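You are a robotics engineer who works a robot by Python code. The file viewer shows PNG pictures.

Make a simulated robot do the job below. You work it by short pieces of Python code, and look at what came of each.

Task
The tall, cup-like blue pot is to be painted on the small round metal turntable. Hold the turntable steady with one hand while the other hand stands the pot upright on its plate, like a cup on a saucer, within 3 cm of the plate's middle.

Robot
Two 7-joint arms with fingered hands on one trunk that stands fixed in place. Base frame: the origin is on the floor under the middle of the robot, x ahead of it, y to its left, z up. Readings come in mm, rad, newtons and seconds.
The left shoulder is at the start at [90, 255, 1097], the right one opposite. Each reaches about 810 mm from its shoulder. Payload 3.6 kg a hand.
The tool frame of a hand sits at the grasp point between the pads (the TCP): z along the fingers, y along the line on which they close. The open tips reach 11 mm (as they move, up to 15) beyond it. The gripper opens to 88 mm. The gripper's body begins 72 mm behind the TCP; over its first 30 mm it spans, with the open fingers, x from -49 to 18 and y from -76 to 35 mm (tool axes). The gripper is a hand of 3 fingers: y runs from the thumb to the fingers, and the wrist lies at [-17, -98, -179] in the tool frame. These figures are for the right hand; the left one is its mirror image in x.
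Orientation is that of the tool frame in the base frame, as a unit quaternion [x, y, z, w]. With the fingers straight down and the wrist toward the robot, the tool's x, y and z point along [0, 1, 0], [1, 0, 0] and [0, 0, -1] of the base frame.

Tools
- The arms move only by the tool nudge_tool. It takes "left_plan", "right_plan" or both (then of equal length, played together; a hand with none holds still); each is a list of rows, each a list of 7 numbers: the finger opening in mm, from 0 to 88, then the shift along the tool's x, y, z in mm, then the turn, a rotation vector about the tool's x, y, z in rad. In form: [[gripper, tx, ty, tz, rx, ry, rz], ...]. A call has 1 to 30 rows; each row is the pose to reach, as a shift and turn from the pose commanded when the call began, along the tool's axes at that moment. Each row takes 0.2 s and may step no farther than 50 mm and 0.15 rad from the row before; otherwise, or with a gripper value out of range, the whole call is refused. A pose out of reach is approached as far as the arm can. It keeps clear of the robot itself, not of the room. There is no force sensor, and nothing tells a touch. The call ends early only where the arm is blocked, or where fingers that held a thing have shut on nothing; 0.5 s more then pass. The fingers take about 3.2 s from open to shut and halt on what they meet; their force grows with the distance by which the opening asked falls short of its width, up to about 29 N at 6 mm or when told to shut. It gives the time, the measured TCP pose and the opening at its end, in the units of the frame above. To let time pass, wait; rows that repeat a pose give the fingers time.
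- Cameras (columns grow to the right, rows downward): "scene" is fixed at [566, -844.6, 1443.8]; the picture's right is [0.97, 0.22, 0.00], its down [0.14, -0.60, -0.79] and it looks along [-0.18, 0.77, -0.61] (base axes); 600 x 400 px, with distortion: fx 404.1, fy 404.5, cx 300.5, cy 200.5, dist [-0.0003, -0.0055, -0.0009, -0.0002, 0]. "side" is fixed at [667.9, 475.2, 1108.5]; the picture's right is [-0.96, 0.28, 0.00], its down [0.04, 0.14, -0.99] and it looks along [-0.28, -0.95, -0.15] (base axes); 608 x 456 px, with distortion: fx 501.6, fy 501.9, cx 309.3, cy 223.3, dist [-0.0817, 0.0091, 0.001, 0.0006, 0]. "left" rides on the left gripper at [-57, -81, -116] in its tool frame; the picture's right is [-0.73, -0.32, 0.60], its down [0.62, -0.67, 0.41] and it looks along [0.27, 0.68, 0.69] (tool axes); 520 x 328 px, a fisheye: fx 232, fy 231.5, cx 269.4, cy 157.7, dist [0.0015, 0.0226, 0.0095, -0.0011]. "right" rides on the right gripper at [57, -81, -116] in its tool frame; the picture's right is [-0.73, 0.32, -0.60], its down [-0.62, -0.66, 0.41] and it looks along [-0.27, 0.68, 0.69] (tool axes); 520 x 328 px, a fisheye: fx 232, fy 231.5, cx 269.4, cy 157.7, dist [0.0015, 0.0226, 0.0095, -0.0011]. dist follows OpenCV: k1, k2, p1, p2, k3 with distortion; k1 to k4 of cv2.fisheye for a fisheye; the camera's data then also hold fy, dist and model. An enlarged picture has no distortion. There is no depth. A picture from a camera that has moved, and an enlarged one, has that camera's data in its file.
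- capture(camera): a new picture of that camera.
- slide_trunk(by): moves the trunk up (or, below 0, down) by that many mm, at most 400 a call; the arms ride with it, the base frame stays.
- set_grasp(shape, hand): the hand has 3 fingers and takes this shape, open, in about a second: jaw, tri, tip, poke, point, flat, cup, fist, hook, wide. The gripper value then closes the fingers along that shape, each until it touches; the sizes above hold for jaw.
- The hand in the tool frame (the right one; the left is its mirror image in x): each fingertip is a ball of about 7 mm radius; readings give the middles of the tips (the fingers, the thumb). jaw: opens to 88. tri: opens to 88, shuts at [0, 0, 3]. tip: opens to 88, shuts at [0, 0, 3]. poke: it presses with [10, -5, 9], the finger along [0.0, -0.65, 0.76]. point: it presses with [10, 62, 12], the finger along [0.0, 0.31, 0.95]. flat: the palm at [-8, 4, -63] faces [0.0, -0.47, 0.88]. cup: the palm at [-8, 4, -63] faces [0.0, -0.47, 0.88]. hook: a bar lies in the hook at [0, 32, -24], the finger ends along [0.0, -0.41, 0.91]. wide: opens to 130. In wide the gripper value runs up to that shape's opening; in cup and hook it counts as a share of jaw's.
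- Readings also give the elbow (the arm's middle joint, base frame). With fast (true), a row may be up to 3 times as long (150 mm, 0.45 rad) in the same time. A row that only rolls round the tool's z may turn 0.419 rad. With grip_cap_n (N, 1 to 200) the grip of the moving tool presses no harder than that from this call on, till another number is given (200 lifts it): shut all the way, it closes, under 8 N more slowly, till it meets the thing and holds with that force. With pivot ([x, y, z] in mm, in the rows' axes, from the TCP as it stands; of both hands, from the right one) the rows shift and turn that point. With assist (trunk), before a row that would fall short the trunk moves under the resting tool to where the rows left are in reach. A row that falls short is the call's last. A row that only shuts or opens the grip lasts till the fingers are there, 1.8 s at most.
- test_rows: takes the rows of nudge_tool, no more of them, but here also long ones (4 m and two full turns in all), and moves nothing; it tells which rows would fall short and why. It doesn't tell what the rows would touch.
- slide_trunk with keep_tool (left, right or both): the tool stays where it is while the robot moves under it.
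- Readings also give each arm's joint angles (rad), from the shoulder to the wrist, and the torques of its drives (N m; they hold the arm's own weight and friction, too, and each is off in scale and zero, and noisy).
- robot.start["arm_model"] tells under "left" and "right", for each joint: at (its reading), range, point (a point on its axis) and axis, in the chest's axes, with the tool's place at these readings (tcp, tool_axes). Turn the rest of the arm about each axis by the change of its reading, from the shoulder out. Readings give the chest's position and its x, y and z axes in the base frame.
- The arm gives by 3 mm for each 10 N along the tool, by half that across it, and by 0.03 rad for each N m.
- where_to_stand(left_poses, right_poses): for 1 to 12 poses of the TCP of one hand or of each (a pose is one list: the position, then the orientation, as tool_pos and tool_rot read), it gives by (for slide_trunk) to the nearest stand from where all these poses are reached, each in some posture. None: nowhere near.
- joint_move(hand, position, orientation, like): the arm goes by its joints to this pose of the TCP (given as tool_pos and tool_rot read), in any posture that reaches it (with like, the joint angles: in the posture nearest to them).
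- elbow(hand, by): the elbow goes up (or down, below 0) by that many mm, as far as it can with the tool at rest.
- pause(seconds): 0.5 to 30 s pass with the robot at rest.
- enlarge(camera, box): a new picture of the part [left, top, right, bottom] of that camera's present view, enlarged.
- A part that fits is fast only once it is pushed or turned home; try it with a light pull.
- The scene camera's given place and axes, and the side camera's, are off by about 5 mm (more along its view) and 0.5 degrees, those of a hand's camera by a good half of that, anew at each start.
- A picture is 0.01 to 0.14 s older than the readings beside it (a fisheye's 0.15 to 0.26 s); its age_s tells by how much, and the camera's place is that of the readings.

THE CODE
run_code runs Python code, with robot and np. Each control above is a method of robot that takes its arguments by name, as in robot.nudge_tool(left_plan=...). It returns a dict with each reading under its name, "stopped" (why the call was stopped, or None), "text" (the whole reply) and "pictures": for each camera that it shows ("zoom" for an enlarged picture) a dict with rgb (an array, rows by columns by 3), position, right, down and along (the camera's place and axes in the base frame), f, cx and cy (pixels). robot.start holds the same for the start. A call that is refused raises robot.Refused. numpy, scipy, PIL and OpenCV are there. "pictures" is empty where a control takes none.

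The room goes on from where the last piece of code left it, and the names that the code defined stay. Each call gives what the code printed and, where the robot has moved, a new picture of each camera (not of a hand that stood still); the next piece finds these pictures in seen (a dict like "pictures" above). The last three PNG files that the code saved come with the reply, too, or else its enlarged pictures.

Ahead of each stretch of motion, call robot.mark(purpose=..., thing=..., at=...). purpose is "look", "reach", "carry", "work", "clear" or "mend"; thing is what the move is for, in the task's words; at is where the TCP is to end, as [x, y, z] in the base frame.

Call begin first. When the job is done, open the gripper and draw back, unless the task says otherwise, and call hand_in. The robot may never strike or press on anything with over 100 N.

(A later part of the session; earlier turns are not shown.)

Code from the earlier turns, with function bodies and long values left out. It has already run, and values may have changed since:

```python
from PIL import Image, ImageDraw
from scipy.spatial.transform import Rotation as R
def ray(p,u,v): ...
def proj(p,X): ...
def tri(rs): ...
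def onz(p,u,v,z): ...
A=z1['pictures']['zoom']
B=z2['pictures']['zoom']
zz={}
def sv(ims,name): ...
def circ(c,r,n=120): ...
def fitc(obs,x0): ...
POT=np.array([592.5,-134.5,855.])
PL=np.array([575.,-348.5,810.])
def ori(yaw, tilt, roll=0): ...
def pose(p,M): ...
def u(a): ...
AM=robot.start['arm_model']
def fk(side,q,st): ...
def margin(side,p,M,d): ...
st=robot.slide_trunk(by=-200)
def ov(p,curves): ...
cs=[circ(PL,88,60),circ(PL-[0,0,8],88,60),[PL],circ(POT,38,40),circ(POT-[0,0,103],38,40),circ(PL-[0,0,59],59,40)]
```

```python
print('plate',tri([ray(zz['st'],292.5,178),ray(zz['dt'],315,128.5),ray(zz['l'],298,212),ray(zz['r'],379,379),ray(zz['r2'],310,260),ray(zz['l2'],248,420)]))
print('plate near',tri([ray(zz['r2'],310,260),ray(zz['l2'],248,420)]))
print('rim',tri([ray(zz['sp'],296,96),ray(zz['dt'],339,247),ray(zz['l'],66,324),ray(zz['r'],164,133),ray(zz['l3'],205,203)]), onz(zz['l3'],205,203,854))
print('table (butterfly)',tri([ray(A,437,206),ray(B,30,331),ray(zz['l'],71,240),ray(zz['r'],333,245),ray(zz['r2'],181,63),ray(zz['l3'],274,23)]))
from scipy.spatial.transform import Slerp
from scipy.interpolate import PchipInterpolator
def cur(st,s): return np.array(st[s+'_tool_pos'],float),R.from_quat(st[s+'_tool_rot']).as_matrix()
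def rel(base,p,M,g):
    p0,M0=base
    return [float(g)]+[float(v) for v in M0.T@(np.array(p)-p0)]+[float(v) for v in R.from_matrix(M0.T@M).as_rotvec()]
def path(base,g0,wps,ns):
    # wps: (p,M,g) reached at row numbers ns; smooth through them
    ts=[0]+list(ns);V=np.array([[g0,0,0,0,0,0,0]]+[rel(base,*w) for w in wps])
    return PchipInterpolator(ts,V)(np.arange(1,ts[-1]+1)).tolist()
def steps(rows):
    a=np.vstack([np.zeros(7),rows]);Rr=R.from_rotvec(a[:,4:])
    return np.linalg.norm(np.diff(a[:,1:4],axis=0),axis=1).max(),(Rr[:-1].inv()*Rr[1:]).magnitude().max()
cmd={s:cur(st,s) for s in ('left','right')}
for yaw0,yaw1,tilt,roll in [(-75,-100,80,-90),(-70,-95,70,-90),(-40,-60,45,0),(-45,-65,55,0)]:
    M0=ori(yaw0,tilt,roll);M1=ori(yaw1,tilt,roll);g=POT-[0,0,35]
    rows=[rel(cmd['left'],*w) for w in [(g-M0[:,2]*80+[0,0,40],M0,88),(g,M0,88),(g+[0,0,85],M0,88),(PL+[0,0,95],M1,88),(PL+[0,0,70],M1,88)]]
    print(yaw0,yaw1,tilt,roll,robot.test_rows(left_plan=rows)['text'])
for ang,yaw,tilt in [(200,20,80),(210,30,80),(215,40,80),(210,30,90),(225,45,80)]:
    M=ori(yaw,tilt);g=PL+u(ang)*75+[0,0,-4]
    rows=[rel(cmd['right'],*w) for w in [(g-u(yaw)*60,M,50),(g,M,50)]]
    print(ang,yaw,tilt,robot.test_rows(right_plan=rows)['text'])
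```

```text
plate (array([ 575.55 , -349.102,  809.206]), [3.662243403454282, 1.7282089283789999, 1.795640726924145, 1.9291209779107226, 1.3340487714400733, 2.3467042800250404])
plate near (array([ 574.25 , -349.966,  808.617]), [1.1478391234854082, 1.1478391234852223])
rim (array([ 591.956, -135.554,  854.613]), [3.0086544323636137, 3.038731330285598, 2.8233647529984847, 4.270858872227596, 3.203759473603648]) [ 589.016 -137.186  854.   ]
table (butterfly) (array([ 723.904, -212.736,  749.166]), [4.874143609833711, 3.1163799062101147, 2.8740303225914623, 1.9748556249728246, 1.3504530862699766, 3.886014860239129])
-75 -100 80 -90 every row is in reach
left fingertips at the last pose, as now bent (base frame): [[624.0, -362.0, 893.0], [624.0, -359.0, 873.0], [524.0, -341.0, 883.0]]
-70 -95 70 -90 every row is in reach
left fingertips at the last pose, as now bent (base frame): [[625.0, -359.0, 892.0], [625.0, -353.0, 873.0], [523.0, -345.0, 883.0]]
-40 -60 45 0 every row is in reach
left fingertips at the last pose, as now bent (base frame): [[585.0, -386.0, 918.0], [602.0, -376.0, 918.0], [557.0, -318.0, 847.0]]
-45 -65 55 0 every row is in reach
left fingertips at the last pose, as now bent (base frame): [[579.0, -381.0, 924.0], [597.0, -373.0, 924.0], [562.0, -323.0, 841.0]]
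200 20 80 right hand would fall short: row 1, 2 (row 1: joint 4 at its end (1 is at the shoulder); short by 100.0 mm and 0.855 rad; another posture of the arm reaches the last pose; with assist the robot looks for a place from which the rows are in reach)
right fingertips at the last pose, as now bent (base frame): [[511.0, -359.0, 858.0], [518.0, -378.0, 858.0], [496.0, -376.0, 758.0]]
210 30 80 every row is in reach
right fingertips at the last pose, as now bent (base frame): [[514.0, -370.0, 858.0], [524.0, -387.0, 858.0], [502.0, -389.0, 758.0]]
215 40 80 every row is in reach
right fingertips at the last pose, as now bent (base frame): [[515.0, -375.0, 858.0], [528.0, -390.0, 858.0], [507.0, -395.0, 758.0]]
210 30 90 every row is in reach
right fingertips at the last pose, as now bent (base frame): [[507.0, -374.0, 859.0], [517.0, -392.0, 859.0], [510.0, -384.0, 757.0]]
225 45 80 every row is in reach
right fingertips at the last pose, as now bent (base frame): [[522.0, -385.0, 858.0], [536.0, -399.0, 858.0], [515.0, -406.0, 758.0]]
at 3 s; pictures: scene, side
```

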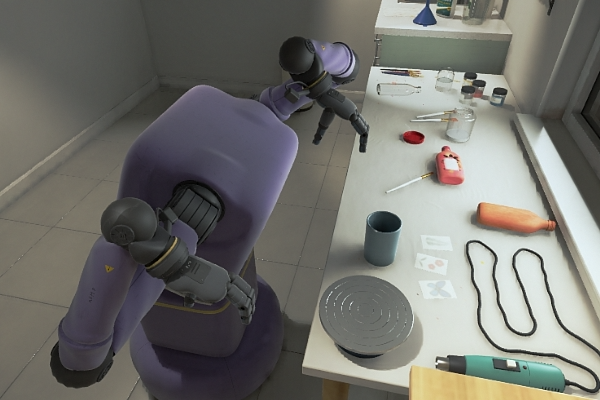

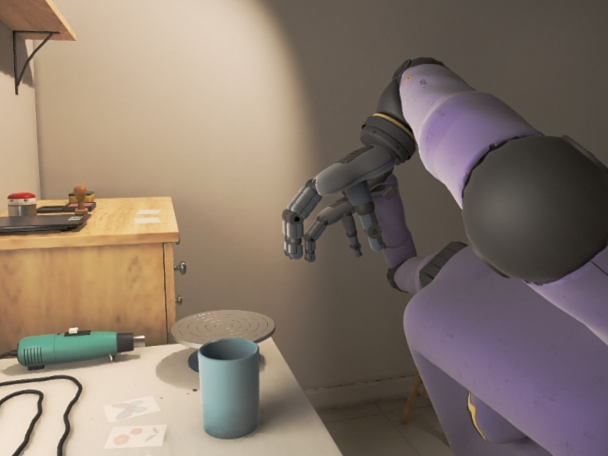

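```python
PL=np.array([575.,-349.5,809.]);POT=np.array([591.,-136.,854.5]);TZ=749.
def ik(side,q,p,M,stt,it=30):
    q=np.array(q,float);rg=np.array(AM[side]['range'])
    for k in range(it):
        p0,T0,_=fk(side,q,stt)
        e=np.r_[(p-p0)/1000,R.from_matrix(M@T0.T).as_rotvec()*0.3]
        if np.linalg.norm(e)<1e-4:break
        J=np.zeros((6,7))
        for i in range(7):
            d=np.zeros(7);d[i]=1e-4;p1,T1,_=fk(side,q+d,stt)
            J[:,i]=np.r_[(p1-p0)/1000,(R.from_matrix(T1)*R.from_matrix(T0).inv()).as_rotvec()*0.3]/1e-4
        for _ in range(3):
            dq=J.T@np.linalg.solve(J@J.T+1e-4*np.eye(6),e)
            bad=((q<=rg[:,0])&(dq<0))|((q>=rg[:,1])&(dq>0))
            if not bad.any():break
            J[:,bad]=0
        q=np.clip(q+dq,rg[:,0],rg[:,1])
    return q,np.linalg.norm(e)
def sim(side,rows,base,stt,q=None,every=2):
    q=np.array(stt[side+'_joint angles']) if q is None else q
    for i,r in enumerate(rows):
        p=base[0]+base[1]@np.array(r[1:4]);M=base[1]@R.from_rotvec(r[4:]).as_matrix()
        q,e=ik(side,q,p,M,stt);pts=fk(side,q,stt)[2]
        if i%every==every-1 or i==len(rows)-1: print(i+1,'tcp',p.round(),'elbow',pts[3].round(),'wrist',pts[5].round(),q.round(2),round(e,4))
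    return q
for yaw0,yaw1,tilt in [(-70,-97,70),(-80,-97,62)]:
    M0=ori(yaw0,tilt,-90);M1=ori(yaw1,tilt,-90);g=POT-[0,0,33]
    wps=[(g-M0[:,2]*85+[0,0,10],M0,88),(g,M0,88),(g+[0,0,85],M0,88),(PL+[0,0,95],M1,88),(PL+[0,0,72],M1,88)]
    rows=path(cmd['left'],88,wps,[16,20,24,32,34]);print(steps(rows))
    sim('left',rows,cmd['left'],st)
    print(robot.test_rows(left_plan=[rel(cmd['left'],*w) for w in wps+[(PL+[0,0,72]+u(-60)*k,M1,88) for k in (10,20,30,40,50,60)]])['text'])
for ang,yaw,tilt in [(215,40,82),(220,45,85)]:
    M=ori(yaw,tilt);g=PL+u(ang)*75+[0,0,-4]
    wps=[(g-u(yaw)*55,M,50),(g,M,50)]
    rows=path(cmd['right'],88,wps,[16,20]);print(steps(rows))
    sim('right',rows,cmd['right'],st)
    print(robot.test_rows(right_plan=rows)['text'])
```

```text
(np.float64(39.2852766462004), np.float64(0.1399987555222441))
2 tcp [483. -62. 981.] elbow [ 453.  252. 1045.] wrist [ 375.   -8. 1146.] [ 2.47  0.07 -1.12  1.82  1.41 -1.89  1.86] 0.0
4 tcp [493. -62. 965.] elbow [ 467.  280. 1016.] wrist [ 375.   22. 1109.] [ 2.37  0.16 -1.12  2.    1.27 -1.78  2.08] 0.0
6 tcp [504. -62. 948.] elbow [476. 302. 985.] wrist [ 376.   43. 1068.] [ 2.27  0.23 -1.14  2.15  1.1  -1.69  2.27] 0.0
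8 tcp [515. -61. 932.] elbow [481. 317. 953.] wrist [ 379.   57. 1028.] [ 2.16  0.28 -1.19  2.25  0.9  -1.63  2.43] 0.0
10 tcp [527. -61. 914.] elbow [483. 327. 921.] wrist [384.  64. 989.] [ 2.07  0.32 -1.24  2.31  0.7  -1.58  2.55] 0.0
12 tcp [539. -61. 897.] elbow [483. 335. 893.] wrist [391.  67. 956.] [ 1.98  0.35 -1.3   2.34  0.52 -1.53  2.63] 0.0
14 tcp [551. -61. 879.] elbow [480. 341. 870.] wrist [401.  69. 928.] [ 1.9   0.37 -1.35  2.33  0.38 -1.48  2.67] 0.0
16 tcp [564. -61. 861.] elbow [477. 346. 854.] wrist [412.  69. 906.] [ 1.85  0.39 -1.39  2.3   0.3  -1.42  2.69] 0.0
18 tcp [580. -98. 836.] elbow [483. 313. 839.] wrist [429.  31. 882.] [ 1.82  0.28 -1.45  2.16  0.21 -1.37  2.7 ] 0.0
20 tcp [ 591. -136.  822.] elbow [486. 277. 831.] wrist [440.  -6. 867.] [ 1.8   0.16 -1.48  2.02  0.16 -1.34  2.71] 0.0
22 tcp [ 591. -136.  864.] elbow [491. 274. 857.] wrist [440.  -6. 910.] [ 1.87  0.15 -1.4   2.02  0.28 -1.37  2.67] 0.0
24 tcp [ 591. -136.  906.] elbow [493. 270. 883.] wrist [440.  -6. 952.] [ 1.95  0.14 -1.33  2.    0.38 -1.4   2.63] 0.0
26 tcp [ 588. -169.  906.] elbow [493. 249. 884.] wrist [447. -29. 952.] [ 1.95  0.07 -1.33  1.91  0.4  -1.31  2.59] 0.0
28 tcp [ 583. -243.  906.] elbow [488. 200. 888.] wrist [466. -81. 952.] [ 1.97 -0.09 -1.35  1.67  0.44 -1.09  2.49] 0.0
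30 tcp [ 577. -316.  905.] elbow [474. 146. 895.] wrist [ 488. -138.  951.] [ 1.99 -0.27 -1.37  1.36  0.55 -0.83  2.34] 0.0001
32 tcp [ 575. -350.  904.] elbow [461. 118. 900.] wrist [ 499. -165.  949.] [ 2.01 -0.36 -1.38  1.18  0.65 -0.69  2.24] 0.0
34 tcp [ 575. -349.  881.] elbow [462. 119. 885.] wrist [ 499. -165.  926.] [ 1.96 -0.36 -1.4   1.2   0.58 -0.68  2.27] 0.0
left hand would fall short: row 8, 9, 10, 11 (row 8: joint 2 at its end (1 is at the shoulder); short by 12.0 mm and 0.0 rad; no clear posture reaches the last pose from here; with assist the robot looks for a place from which the rows are in reach)
left fingertips at the last pose, as now bent (base frame): [[654.0, -414.0, 893.0], [655.0, -407.0, 875.0], [554.0, -396.0, 885.0]]
(np.float64(39.2852766462004), np.float64(0.12131627460210621))
2 tcp [491. -62. 987.] elbow [ 453.  250. 1045.] wrist [ 389.   -9. 1156.] [ 2.47  0.07 -1.11  1.76  1.42 -1.88  1.77] 0.0
4 tcp [507. -62. 975.] elbow [ 467.  280. 1016.] wrist [ 400.   22. 1127.] [ 2.37  0.16 -1.1   1.9   1.31 -1.76  1.91] 0.0
6 tcp [522. -62. 961.] elbow [476. 304. 983.] wrist [ 410.   45. 1094.] [ 2.26  0.24 -1.1   2.01  1.18 -1.64  2.03] 0.0
8 tcp [536. -62. 945.] elbow [480. 323. 950.] wrist [ 419.   62. 1059.] [ 2.15  0.3  -1.11  2.1   1.04 -1.54  2.14] 0.0
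10 tcp [548. -62. 928.] elbow [481. 337. 918.] wrist [ 428.   73. 1024.] [ 2.05  0.35 -1.13  2.16  0.89 -1.45  2.22] 0.0
12 tcp [559. -62. 910.] elbow [479. 347. 889.] wrist [436.  80. 992.] [ 1.95  0.38 -1.16  2.19  0.76 -1.37  2.28] 0.0
14 tcp [569. -62. 891.] elbow [476. 354. 865.] wrist [445.  83. 964.] [ 1.87  0.41 -1.19  2.2   0.65 -1.31  2.31] 0.0
16 tcp [578. -62. 871.] elbow [473. 358. 848.] wrist [453.  84. 941.] [ 1.82  0.42 -1.21  2.2   0.58 -1.26  2.31] 0.0
18 tcp [587. -99. 841.] elbow [479. 325. 830.] wrist [461.  47. 911.] [ 1.77  0.31 -1.28  2.1   0.46 -1.23  2.34] 0.0
20 tcp [ 591. -136.  822.] elbow [482. 290. 819.] wrist [466.  10. 891.] [ 1.74  0.2  -1.33  1.99  0.38 -1.21  2.36] 0.0
22 tcp [ 591. -136.  864.] elbow [488. 285. 846.] wrist [466.  10. 933.] [ 1.82  0.19 -1.27  1.98  0.49 -1.26  2.33] 0.0
24 tcp [ 591. -136.  906.] elbow [492. 280. 873.] wrist [466.  10. 976.] [ 1.91  0.17 -1.2   1.95  0.59 -1.29  2.3 ] 0.0
26 tcp [ 588. -169.  906.] elbow [493. 253. 876.] wrist [470. -17. 976.] [ 1.92  0.08 -1.22  1.86  0.59 -1.24  2.27] 0.0
28 tcp [ 583. -243.  906.] elbow [487. 195. 883.] wrist [481. -80. 975.] [ 1.94 -0.11 -1.25  1.61  0.61 -1.11  2.19] 0.0
30 tcp [ 577. -316.  905.] elbow [469. 133. 893.] wrist [ 492. -143.  974.] [ 1.97 -0.31 -1.26  1.3   0.68 -0.93  2.06] 0.0
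32 tcp [ 575. -350.  904.] elbow [455. 107. 914.] wrist [ 498. -173.  973.] [ 2.06 -0.4  -1.34  1.12  0.8  -0.79  2.04] 0.0
34 tcp [ 575. -349.  881.] elbow [457. 109. 901.] wrist [ 498. -173.  950.] [ 2.01 -0.39 -1.37  1.14  0.74 -0.78  2.07] 0.0
left hand would fall short: row 7, 8, 9, 10, 11 (row 7: joint 2 at its end (1 is at the shoulder); short by 11.0 mm and 0.0 rad; no clear posture reaches the last pose from here; with assist the robot looks for a place from which the rows are in reach)
left fingertips at the last pose, as now bent (base frame): [[654.0, -415.0, 893.0], [655.0, -406.0, 875.0], [554.0, -396.0, 884.0]]
(np.float64(15.116355288139292), np.float64(0.17239173803556052))
2 tcp [ 349. -464.  879.] elbow [  88. -520.  755.] wrist [ 208. -513. 1019.] [-0.13  0.92  1.74  2.34  1.86 -1.74  0.15] 0.0
4 tcp [ 364. -462.  860.] elbow [  89. -478.  693.] wrist [ 199. -540.  953.] [ 0.01  0.7   1.6   2.32  1.9  -1.56 -0.1 ] 0.0
6 tcp [ 381. -459.  844.] elbow [ 109. -436.  647.] wrist [ 208. -559.  890.] [ 0.14  0.53  1.47  2.27  1.97 -1.47 -0.33] 0.0
8 tcp [ 398. -455.  831.] elbow [ 137. -401.  619.] wrist [ 229. -571.  835.] [ 0.26  0.4   1.36  2.2   2.03 -1.44 -0.54] 0.0
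10 tcp [ 415. -449.  820.] elbow [ 166. -374.  603.] wrist [ 257. -575.  790.] [ 0.35  0.3   1.28  2.12  2.09 -1.45 -0.7 ] 0.0
12 tcp [ 434. -443.  812.] elbow [ 190. -355.  596.] wrist [ 286. -575.  759.] [ 0.43  0.24  1.21  2.04  2.13 -1.47 -0.82] 0.0
14 tcp [ 452. -436.  807.] elbow [ 210. -343.  593.] wrist [ 314. -571.  739.] [ 0.49  0.2   1.15  1.99  2.14 -1.48 -0.9 ] 0.0
16 tcp [ 471. -428.  805.] elbow [ 223. -337.  593.] wrist [ 336. -563.  733.] [ 0.53  0.18  1.1   1.97  2.11 -1.46 -0.93] 0.0
18 tcp [ 492. -413.  805.] elbow [ 233. -328.  593.] wrist [ 356. -549.  733.] [ 0.56  0.16  1.04  1.98  2.06 -1.43 -0.95] 0.0
20 tcp [ 514. -393.  805.] elbow [ 243. -315.  592.] wrist [ 378. -528.  733.] [ 0.58  0.12  0.97  2.    1.99 -1.39 -0.97] 0.0
every row is in reach
right fingertips at the last pose, as now bent (base frame): [[514.0, -377.0, 857.0], [527.0, -392.0, 857.0], [508.0, -395.0, 756.0]]
(np.float64(15.36896325032613), np.float64(0.18097481849200125))
2 tcp [ 351. -464.  879.] elbow [  88. -520.  755.] wrist [ 210. -518. 1017.] [-0.13  0.92  1.73  2.32  1.87 -1.72  0.14] 0.0
4 tcp [ 369. -463.  860.] elbow [  90. -478.  693.] wrist [ 205. -548.  949.] [ 0.01  0.7   1.57  2.29  1.92 -1.54 -0.12] 0.0
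6 tcp [ 387. -461.  844.] elbow [ 112. -438.  648.] wrist [ 218. -570.  883.] [ 0.15  0.54  1.43  2.22  2.   -1.46 -0.37] 0.0
8 tcp [ 405. -458.  831.] elbow [ 143. -406.  621.] wrist [ 243. -584.  826.] [ 0.27  0.42  1.31  2.13  2.08 -1.44 -0.57] 0.0
10 tcp [ 423. -454.  820.] elbow [ 173. -382.  607.] wrist [ 275. -590.  781.] [ 0.37  0.33  1.23  2.03  2.15 -1.46 -0.73] 0.0
12 tcp [ 441. -449.  812.] elbow [ 199. -366.  600.] wrist [ 307. -590.  749.] [ 0.46  0.28  1.16  1.94  2.19 -1.49 -0.85] 0.0
14 tcp [ 460. -443.  807.] elbow [ 219. -356.  599.] wrist [ 336. -586.  730.] [ 0.52  0.25  1.1   1.88  2.21 -1.51 -0.93] 0.0
16 tcp [ 479. -437.  805.] elbow [ 233. -351.  599.] wrist [ 358. -581.  723.] [ 0.56  0.23  1.05  1.85  2.19 -1.5  -0.97] 0.0
18 tcp [ 498. -421.  805.] elbow [ 242. -342.  598.] wrist [ 378. -565.  723.] [ 0.59  0.21  1.    1.86  2.14 -1.47 -0.99] 0.0
20 tcp [ 518. -398.  805.] elbow [ 250. -327.  596.] wrist [ 397. -542.  723.] [ 0.61  0.16  0.94  1.89  2.08 -1.43 -1.  ] 0.0
every row is in reach
right fingertips at the last pose, as now bent (base frame): [[515.0, -384.0, 858.0], [529.0, -398.0, 858.0], [514.0, -399.0, 756.0]]
at 3 s; pictures: scene, side
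```

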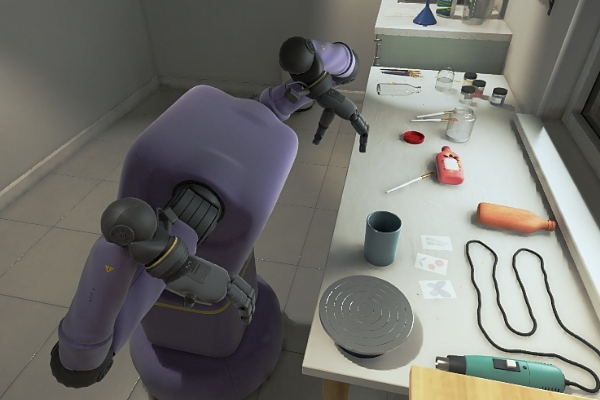

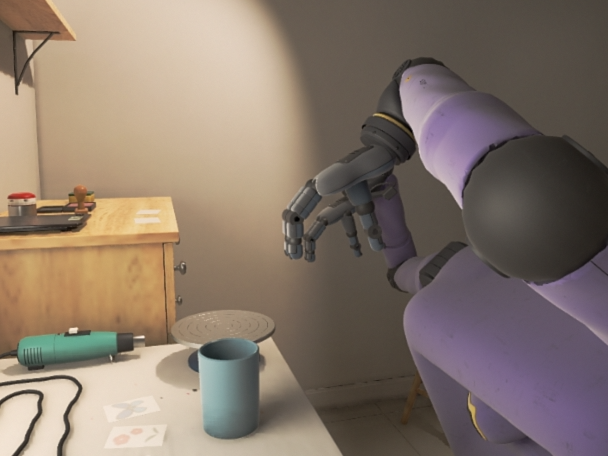

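```python
def ease(n):
    # gentle start and end, steady in the middle
    v=np.minimum(1,np.minimum(np.arange(1,n+1),np.arange(n,0,-1))/3.);return np.cumsum(v)/v.sum()
def epath(base,g0,wps,fr,n):
    V=np.array([[g0,0,0,0,0,0,0]]+[rel(base,*w) for w in wps])
    return PchipInterpolator([0]+list(fr),V)(ease(n)).tolist()
def go(plans,**kw):
    global st
    st=robot.nudge_tool(**{s+'_plan':[[float(np.clip(r[0],0,88))]+list(r[1:]) for r in rows] for s,rows in plans.items()},**kw)
    for s,rows in plans.items():
        r=rows[-1];p,M=cmd[s];cmd[s]=(p+M@np.array(r[1:4]),M@R.from_rotvec(r[4:]).as_matrix())
        c=cur(st,s);print(s,'cmd',cmd[s][0],'err',c[0]-cmd[s][0],R.from_matrix(c[1]@cmd[s][1].T).as_rotvec())
    print('stopped',st['stopped']);print(st['text'])
RY=36;MR=ori(RY,81);GR=PL+u(212)*74+[0,0,-4]
rows=epath(cmd['right'],88,[(GR-u(RY)*50,MR,42)],[1],15);print(steps(rows))
t=robot.test_rows(right_plan=rows+[rel(cmd['right'],GR,MR,42)])['text'];print(t)
sim('right',rows,cmd['right'],st)
if t.startswith('every') and steps(rows)[1]<.15:
    robot.mark(purpose='reach',thing='turntable',at=GR.tolist())
    go({'right':rows})
```

```text
(np.float64(13.297715497997338), np.float64(0.11735616014109827))
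every row is in reach
right fingertips at the last pose, as now bent (base frame): [[514.0, -373.0, 857.0], [526.0, -389.0, 857.0], [506.0, -391.0, 757.0]]
2 tcp [ 345. -461.  892.] elbow [ 105. -545.  804.] wrist [ 230. -488. 1059.] [-0.22  1.1   1.81  2.33  1.84 -1.89  0.33] 0.0
4 tcp [ 366. -454.  877.] elbow [  90. -522.  758.] wrist [ 222. -502. 1015.] [-0.14  0.93  1.69  2.37  1.82 -1.67  0.18] 0.0
6 tcp [ 387. -447.  863.] elbow [  87. -491.  709.] wrist [ 223. -515.  964.] [-0.04  0.76  1.55  2.4   1.81 -1.48  0.  ] 0.0
8 tcp [ 408. -440.  848.] elbow [  97. -452.  664.] wrist [ 233. -527.  908.] [ 0.06  0.59  1.39  2.38  1.83 -1.33 -0.21] 0.0
10 tcp [ 430. -433.  834.] elbow [ 121. -409.  627.] wrist [ 254. -537.  850.] [ 0.18  0.43  1.25  2.32  1.9  -1.26 -0.47] 0.0
12 tcp [ 451. -425.  819.] elbow [ 154. -368.  602.] wrist [ 285. -543.  792.] [ 0.3   0.29  1.14  2.21  2.   -1.26 -0.73] 0.0
14 tcp [ 468. -419.  807.] elbow [ 186. -339.  591.] wrist [ 319. -545.  745.] [ 0.4   0.19  1.06  2.08  2.1  -1.31 -0.94] 0.0
15 tcp [ 472. -418.  805.] elbow [ 193. -334.  590.] wrist [ 326. -545.  736.] [ 0.43  0.18  1.05  2.06  2.12 -1.33 -0.98] 0.0
right cmd [ 471.794 -418.103  805.   ] err [-1.794  0.803  0.7  ] [-0.003  0.004 -0.   ]
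stopped None
time_s: 7.1
left_tool_pos: [473.4, -63.3, 996.6]
left_tool_rot: [0.707, 0.707, 0.001, -0.004]
left_width: 87.6
left_shape: jaw
left_fingertips: [[-10.1, 50.7, 3.2], [9.6, 49.9, 3.3], [-0.1, -51.4, 0.9]]
left_joint angles: [2.581, -0.038, -1.131, 1.616, 1.517, -2.018, 1.625]
left_joint torques: [7.14, 0.86, 5.84, -1.77, -0.73, -0.12, 0.19]
left_elbow: [433.9, 216.9, 1072.3]
right_tool_pos: [470.0, -417.3, 805.7]
right_tool_rot: [0.346, 0.679, 0.577, 0.294]
right_width: 41.6
right_shape: jaw
right_fingertips: [[9.5, 27.9, 2.4], [-10.7, 28.0, 2.8], [0.3, -28.6, 3.2]]
right_joint angles: [0.375, 0.199, 1.04, 2.082, 2.155, -1.279, -0.991]
right_joint torques: [2.11, 5.67, 0.96, 4.48, 0.52, 0.43, 0.09]
right_elbow: [178.8, -342.1, 589.7]
right joints allow a turn about the tool's z of: [1.222, -2.618]
trunk travel left (down, up): [-41.0, 716.0]
chest position: [165.3, -0.9, 898.7]
chest axes: [[0.9067, 0.0005, -0.4218], [0.0, 1.0, 0.0011], [0.4218, -0.001, 0.9067]]
at 7 s; pictures: scene, right, side
```

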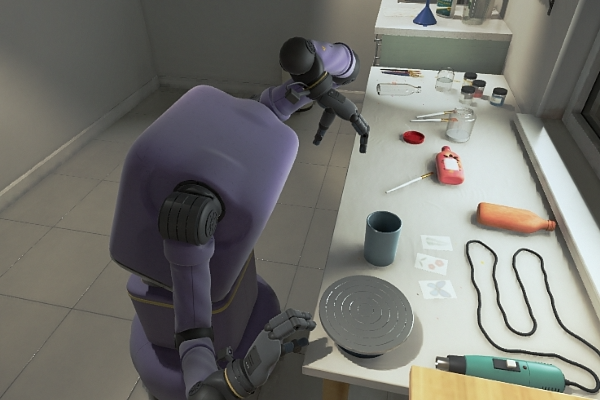

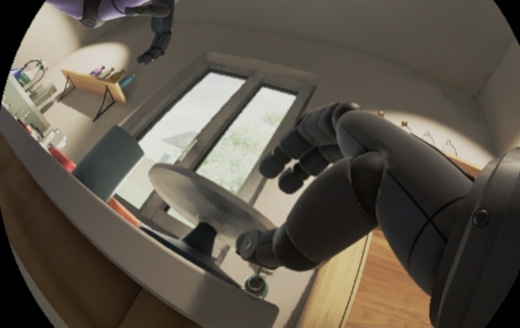

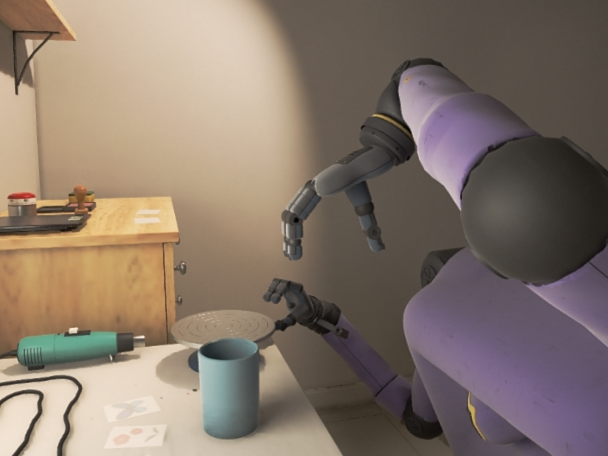

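```python
for n,c,b in [('r3','right',[140,140,310,300]),('d3','side',[235,265,355,360]),('s3','scene',[230,285,360,400])]:
    zz[n]=robot.enlarge(camera=c,box=b)['pictures']['zoom']
def tips(s):
    p,M=cur(st,s);return np.array(st[s+'_fingertips'])@M.T+p
cs=[circ(PL,87,80),circ(PL-[0,0,8],87,80),[PL],tips('right')]
print(zz['r3']['position'],tips('right'))
sv([ov(zz['r3'],cs),ov(zz['d3'],cs)],'a.png')
sv([zz['r3']['rgb'],ov(zz['s3'],cs)],'b.png')
```

```text
[ 331.5 -445.5  744.6] [[ 469.976 -405.576  832.847]
 [ 482.181 -421.678  832.881]
 [ 468.644 -417.913  776.958]]
at 7 s; pictures: a.png, b.png
```

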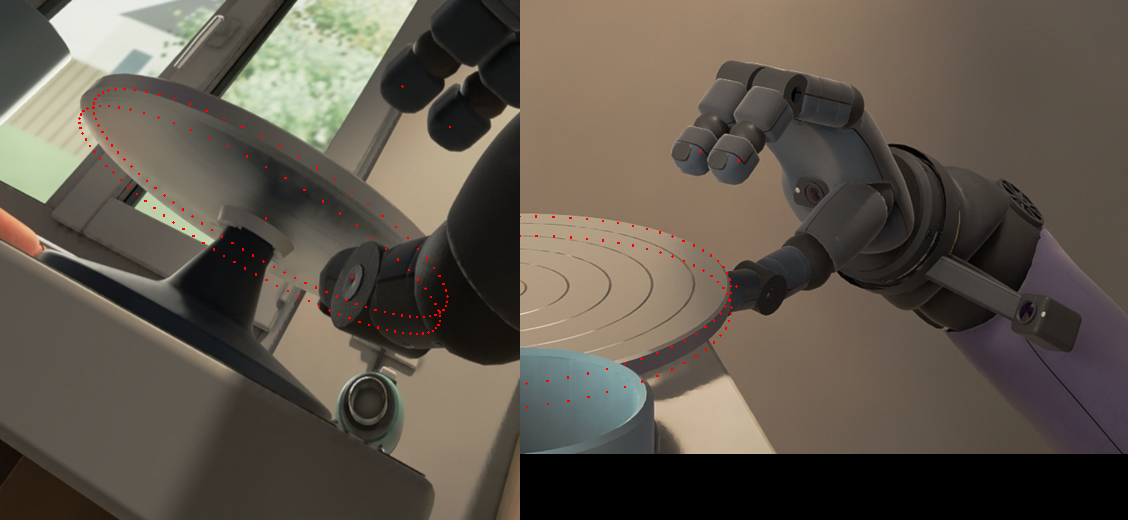

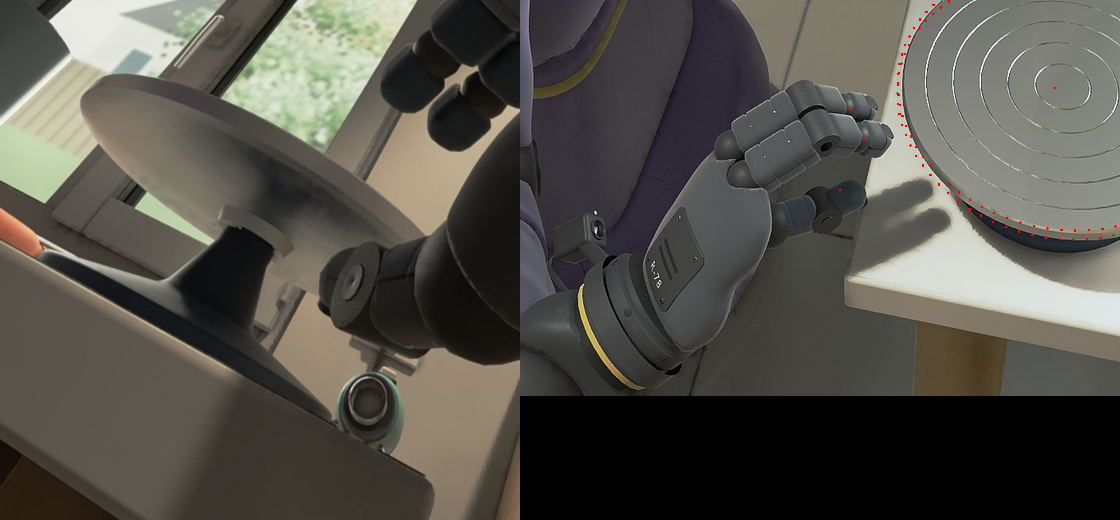

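```python
PL=np.array([574.,-349.5,811.])
GR=PL+u(212)*73+[0,0,-4]
rows=epath(cmd['right'],42,[(GR+[1,-.5,0],MR,32)],[1],6);print(steps(rows))
rows.append([0]+rows[-1][1:])
robot.mark(purpose='reach',thing='turntable',at=GR.tolist())
go({'right':rows},grip_cap_n=8)
for n,c,b in [('r4','right',[130,130,330,320]),('d4','side',[162,265,322,385]),('s4','scene',[310,265,425,365])]:
    zz[n]=robot.enlarge(camera=c,box=b)['pictures']['zoom']
cs=[circ(PL,87,80),[PL],tips('right')]
sv([zz['r4']['rgb'],zz['d4']['rgb']],'a.png')
sv([zz['st']['rgb'],zz['s4']['rgb']],'b.png')
print(tips('right'))
```

```text
(np.float64(12.686329313347333), np.float64(1.0991719676344685e-16))
right cmd [ 513.092 -388.684  807.   ] err [-0.892  1.584  0.6  ] [-0.003  0.004 -0.   ]
stopped None
time_s: 10.3
left_tool_pos: [473.6, -63.2, 996.4]
left_tool_rot: [0.707, 0.707, 0.001, -0.004]
left_width: 87.6
left_shape: jaw
left_fingertips: [[-10.1, 50.7, 3.2], [9.6, 49.9, 3.3], [-0.1, -51.4, 0.9]]
left_joint angles: [2.581, -0.038, -1.131, 1.616, 1.517, -2.018, 1.625]
left_joint torques: [7.61, 0.81, 5.89, -1.78, -0.71, -0.15, 0.21]
left_elbow: [433.9, 216.9, 1072.3]
right_tool_pos: [512.2, -387.1, 807.6]
right_tool_rot: [0.346, 0.679, 0.577, 0.294]
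right_width: 7.9
right_shape: jaw
right_fingertips: [[10.0, 10.0, 2.7], [-9.1, 10.2, 3.3], [-0.5, -11.8, 1.8]]
right_joint angles: [0.367, 0.23, 0.852, 2.1, 2.107, -1.108, -1.056]
right_joint torques: [3.75, 5.28, 1.38, 4.29, 0.61, 0.35, 0.07]
right_elbow: [181.6, -347.2, 593.5]
right joints allow a turn about the tool's z of: [0.698, -2.618]
trunk travel left (down, up): [-41.0, 716.0]
chest position: [166.0, -1.3, 899.2]
chest axes: [[0.9064, 0.0005, -0.4225], [-0.0001, 1.0, 0.0011], [0.4225, -0.0009, 0.9064]]
[[ 509.784 -376.495  817.034]
 [ 521.515 -391.581  817.133]
 [ 512.39  -387.579  795.664]]
at 10 s; pictures: scene, right, side, a.png, b.png
```

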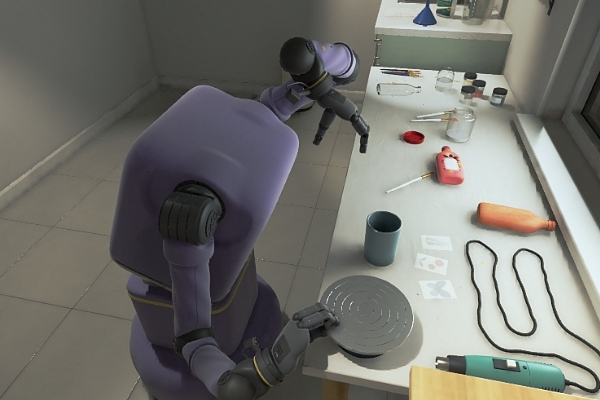

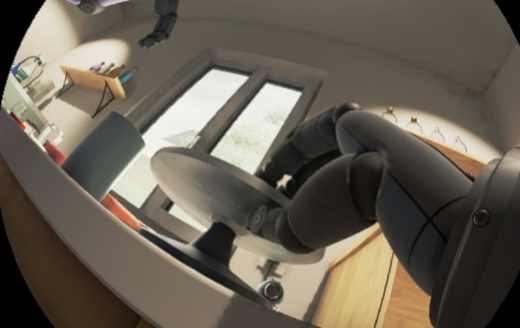

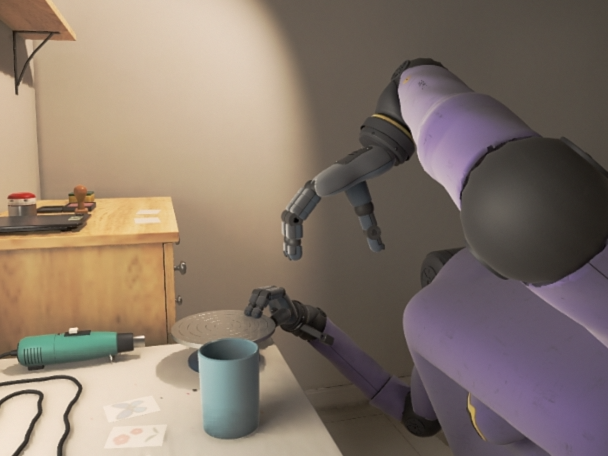

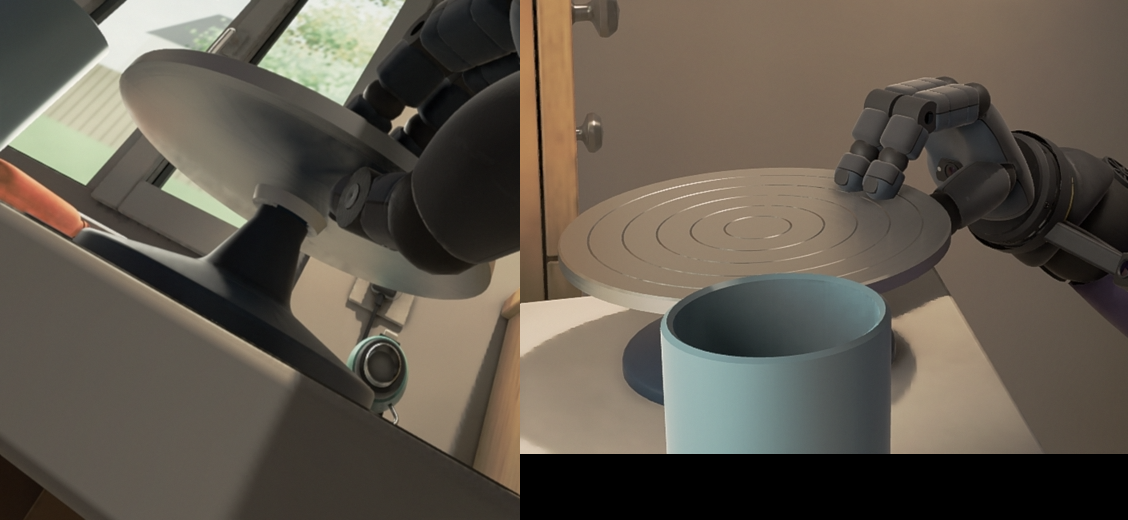

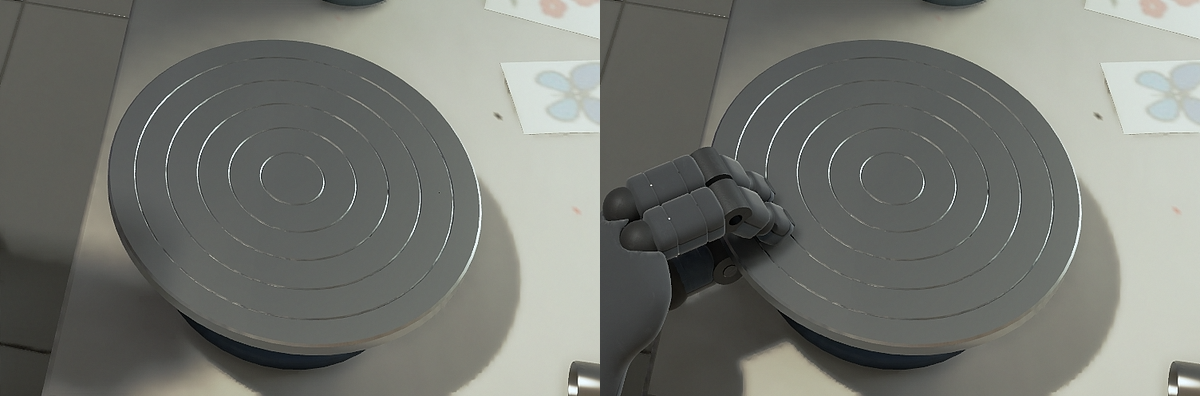

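```python
ML=ori(-72,70,-90);GL=POT-[0,0,30]
cmd['left']=cur(st,'left')
rows=epath(cmd['left'],88,[(GL-ML[:,2]*72+[0,0,4],ML,88)],[1],15);print(steps(rows))
t=robot.test_rows(left_plan=rows+[rel(cmd['left'],*w) for w in [(GL,ML,88),(GL+[0,0,85],ML,88),(PL+[0,0,100],ori(-100,70,-90),88),(PL+[0,0,75],ori(-100,70,-90),88)]])['text'];print(t)
sim('left',rows+[rel(cmd['left'],GL,ML,88)],cmd['left'],st,every=5)
if t.startswith('every') and steps(rows)[1]<.15:
    robot.mark(purpose='reach',thing='blue pot',at=GL.tolist())
    go({'left':rows})
    for n,c,b in [('l4','left',[215,90,415,320]),('d5','side',[170,280,350,450]),('s5','scene',[325,160,435,275])]:
        zz[n]=robot.enlarge(camera=c,box=b)['pictures']['zoom']
    cs=[circ(POT,38,60),circ(POT-[0,0,104],38,60),tips('left')]
    sv([ov(zz['l4'],cs),zz['l4']['rgb']],'a.png')
    sv([ov(zz['d5'],cs),ov(zz['s5'],cs)],'b.png')
```

```text
(np.float64(13.303439695086388), np.float64(0.09722585862307204))
every row is in reach
left fingertips at the last pose, as now bent (base frame): [[623.0, -364.0, 898.0], [624.0, -357.0, 880.0], [523.0, -341.0, 889.0]]
5 tcp [503. -66. 952.] elbow [ 468.  268. 1017.] wrist [ 392.    5. 1109.] [ 2.37  0.13 -1.15  1.92  1.3  -1.79  1.95] 0.0
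10 tcp [540. -69. 897.] elbow [486. 319. 927.] wrist [409.  50. 999.] [ 2.09  0.29 -1.25  2.2   0.82 -1.55  2.34] 0.0
15 tcp [570. -72. 853.] elbow [477. 341. 836.] wrist [423.  63. 899.] [ 1.8   0.37 -1.36  2.26  0.27 -1.37  2.63] 0.0
16 tcp [ 591. -136.  824.] elbow [485. 281. 821.] wrist [444.  -1. 870.] [ 1.76  0.18 -1.43  2.02  0.17 -1.31  2.64] 0.0
left cmd [570.093 -71.654 853.125] err [-0.793 -0.046  1.775] [-0.006 -0.004  0.   ]
stopped None
time_s: 14.3
left_tool_pos: [569.3, -71.7, 854.9]
left_tool_rot: [0.481, 0.661, -0.338, 0.467]
left_width: 87.6
left_shape: jaw
left_fingertips: [[-10.1, 50.7, 3.2], [9.6, 49.9, 3.3], [-0.1, -51.4, 0.9]]
left_joint angles: [1.805, 0.37, -1.351, 2.274, 0.278, -1.375, 2.623]
left_joint torques: [9.0, -2.95, 7.23, 0.95, -0.97, 0.06, 0.14]
left_elbow: [477.4, 340.4, 836.0]
right_tool_pos: [511.9, -387.1, 807.8]
right_tool_rot: [0.346, 0.679, 0.577, 0.294]
right_width: 6.5
right_shape: jaw
right_fingertips: [[10.0, 10.0, 2.7], [-9.1, 10.2, 3.3], [-0.5, -11.8, 1.8]]
right_joint angles: [0.367, 0.232, 0.853, 2.1, 2.108, -1.108, -1.054]
right_joint torques: [3.41, 5.69, 1.26, 4.25, 0.57, 0.36, 0.05]
right_elbow: [179.9, -348.9, 591.5]
left joints allow a turn about the tool's z of: [1.571, -1.222]
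trunk travel left (down, up): [-41.0, 716.0]
chest position: [166.3, -1.1, 898.8]
chest axes: [[0.9062, 0.0003, -0.423], [0.0, 1.0, 0.0007], [0.423, -0.0007, 0.9062]]
at 14 s; pictures: scene, left, side, a.png, b.png
```

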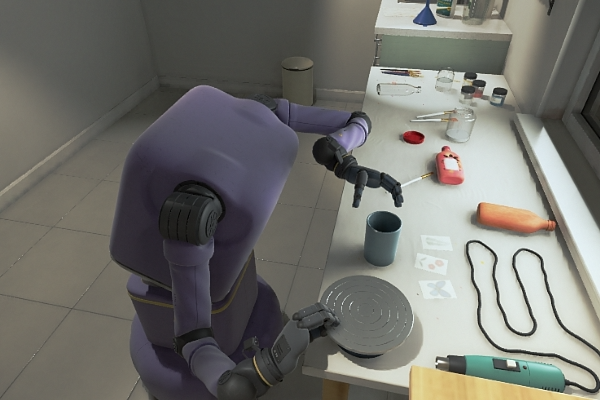

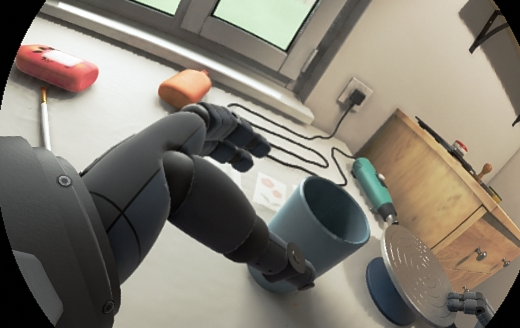

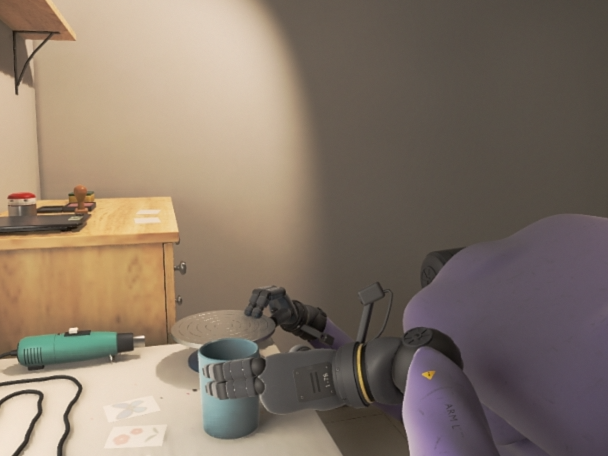

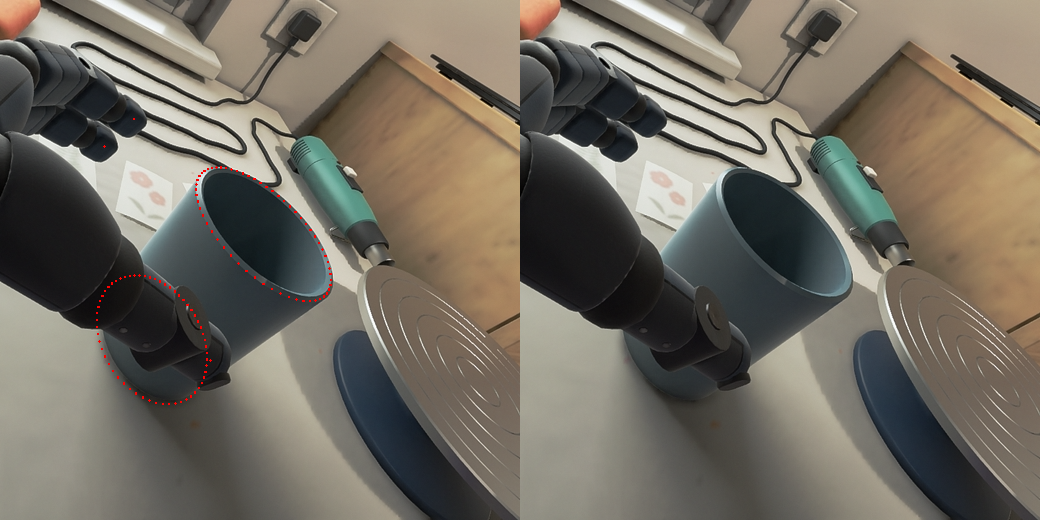

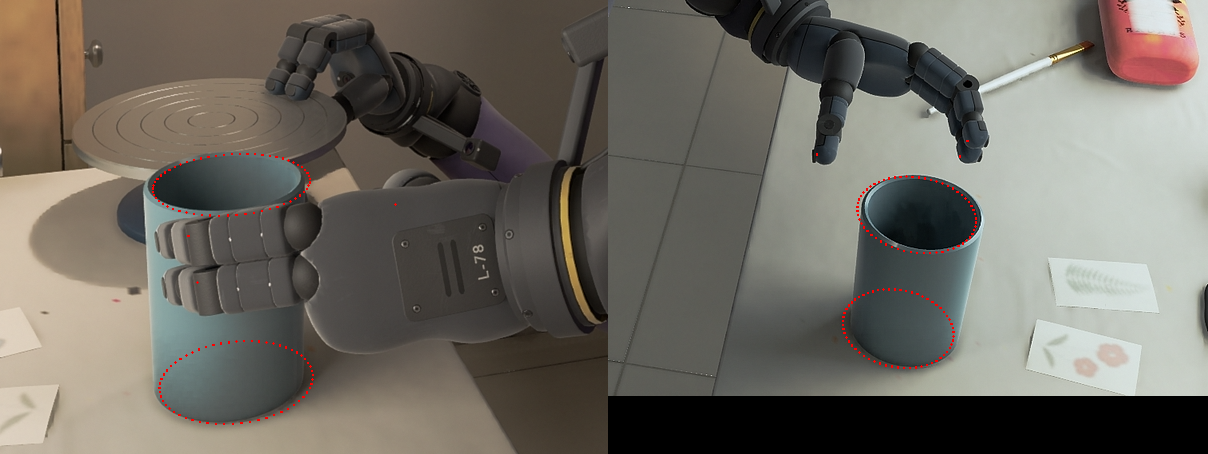

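```python
GL=POT+[0,0,-30]+u(-72)*2
rows=epath(cmd['left'],88,[(GL,ML,88)],[1],7);print(steps(rows))
rows.append([0]+rows[-1][1:])
robot.mark(purpose='reach',thing='blue pot',at=GL.tolist())
go({'left':rows},grip_cap_n=20)
for n,c,b in [('l5','left',[170,90,400,320]),('d6','side',[170,280,350,450]),('s6','scene',[325,160,435,275])]:
    zz[n]=robot.enlarge(camera=c,box=b)['pictures']['zoom']
cs=[circ(POT,38,60),circ(POT-[0,0,104],38,60),tips('left')]
sv([ov(zz['l5'],cs),zz['l5']['rgb']],'a.png')
sv([ov(zz['d6'],cs),ov(zz['s6'],cs)],'b.png')
print(tips('left'))
```

```text
(np.float64(15.062051755776071), np.float64(6.57026086834612e-17))
left cmd [ 591.618 -137.902  824.5  ] err [-1.118  0.602  2.6  ] [-0.006 -0.007 -0.003]
stopped None
time_s: 17.5
left_tool_pos: [590.5, -137.3, 827.1]
left_tool_rot: [0.482, 0.659, -0.338, 0.467]
left_width: 72.4
left_shape: jaw
left_fingertips: [[-9.8, 41.3, 2.9], [9.4, 41.2, 3.1], [0.8, -45.8, 2.9]]
left_joint angles: [1.761, 0.173, -1.422, 2.037, 0.168, -1.321, 2.637]
left_joint torques: [9.2, -2.71, 7.84, 1.02, -1.16, 0.15, 0.18]
left_elbow: [481.9, 280.4, 820.7]
right_tool_pos: [511.9, -387.2, 807.8]
right_tool_rot: [0.345, 0.679, 0.577, 0.294]
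right_width: 6.4
right_shape: jaw
right_fingertips: [[10.0, 10.0, 2.7], [-9.1, 10.2, 3.3], [-0.5, -11.8, 1.8]]
right_joint angles: [0.367, 0.23, 0.853, 2.1, 2.108, -1.108, -1.056]
right_joint torques: [3.38, 5.85, 1.17, 4.17, 0.53, 0.31, 0.07]
right_elbow: [179.8, -346.4, 593.6]
left joints allow a turn about the tool's z of: [4.538, -1.571]
trunk travel left (down, up): [-41.0, 716.0]
chest position: [166.1, -1.2, 899.1]
chest axes: [[0.9063, 0.0004, -0.4225], [0.0, 1.0, 0.0009], [0.4225, -0.0008, 0.9063]]
[[ 631.62  -130.392  835.559]
 [ 629.697 -124.46   817.399]
 [ 547.662 -153.665  825.16 ]]
at 18 s; pictures: scene, left, side, a.png, b.png
```

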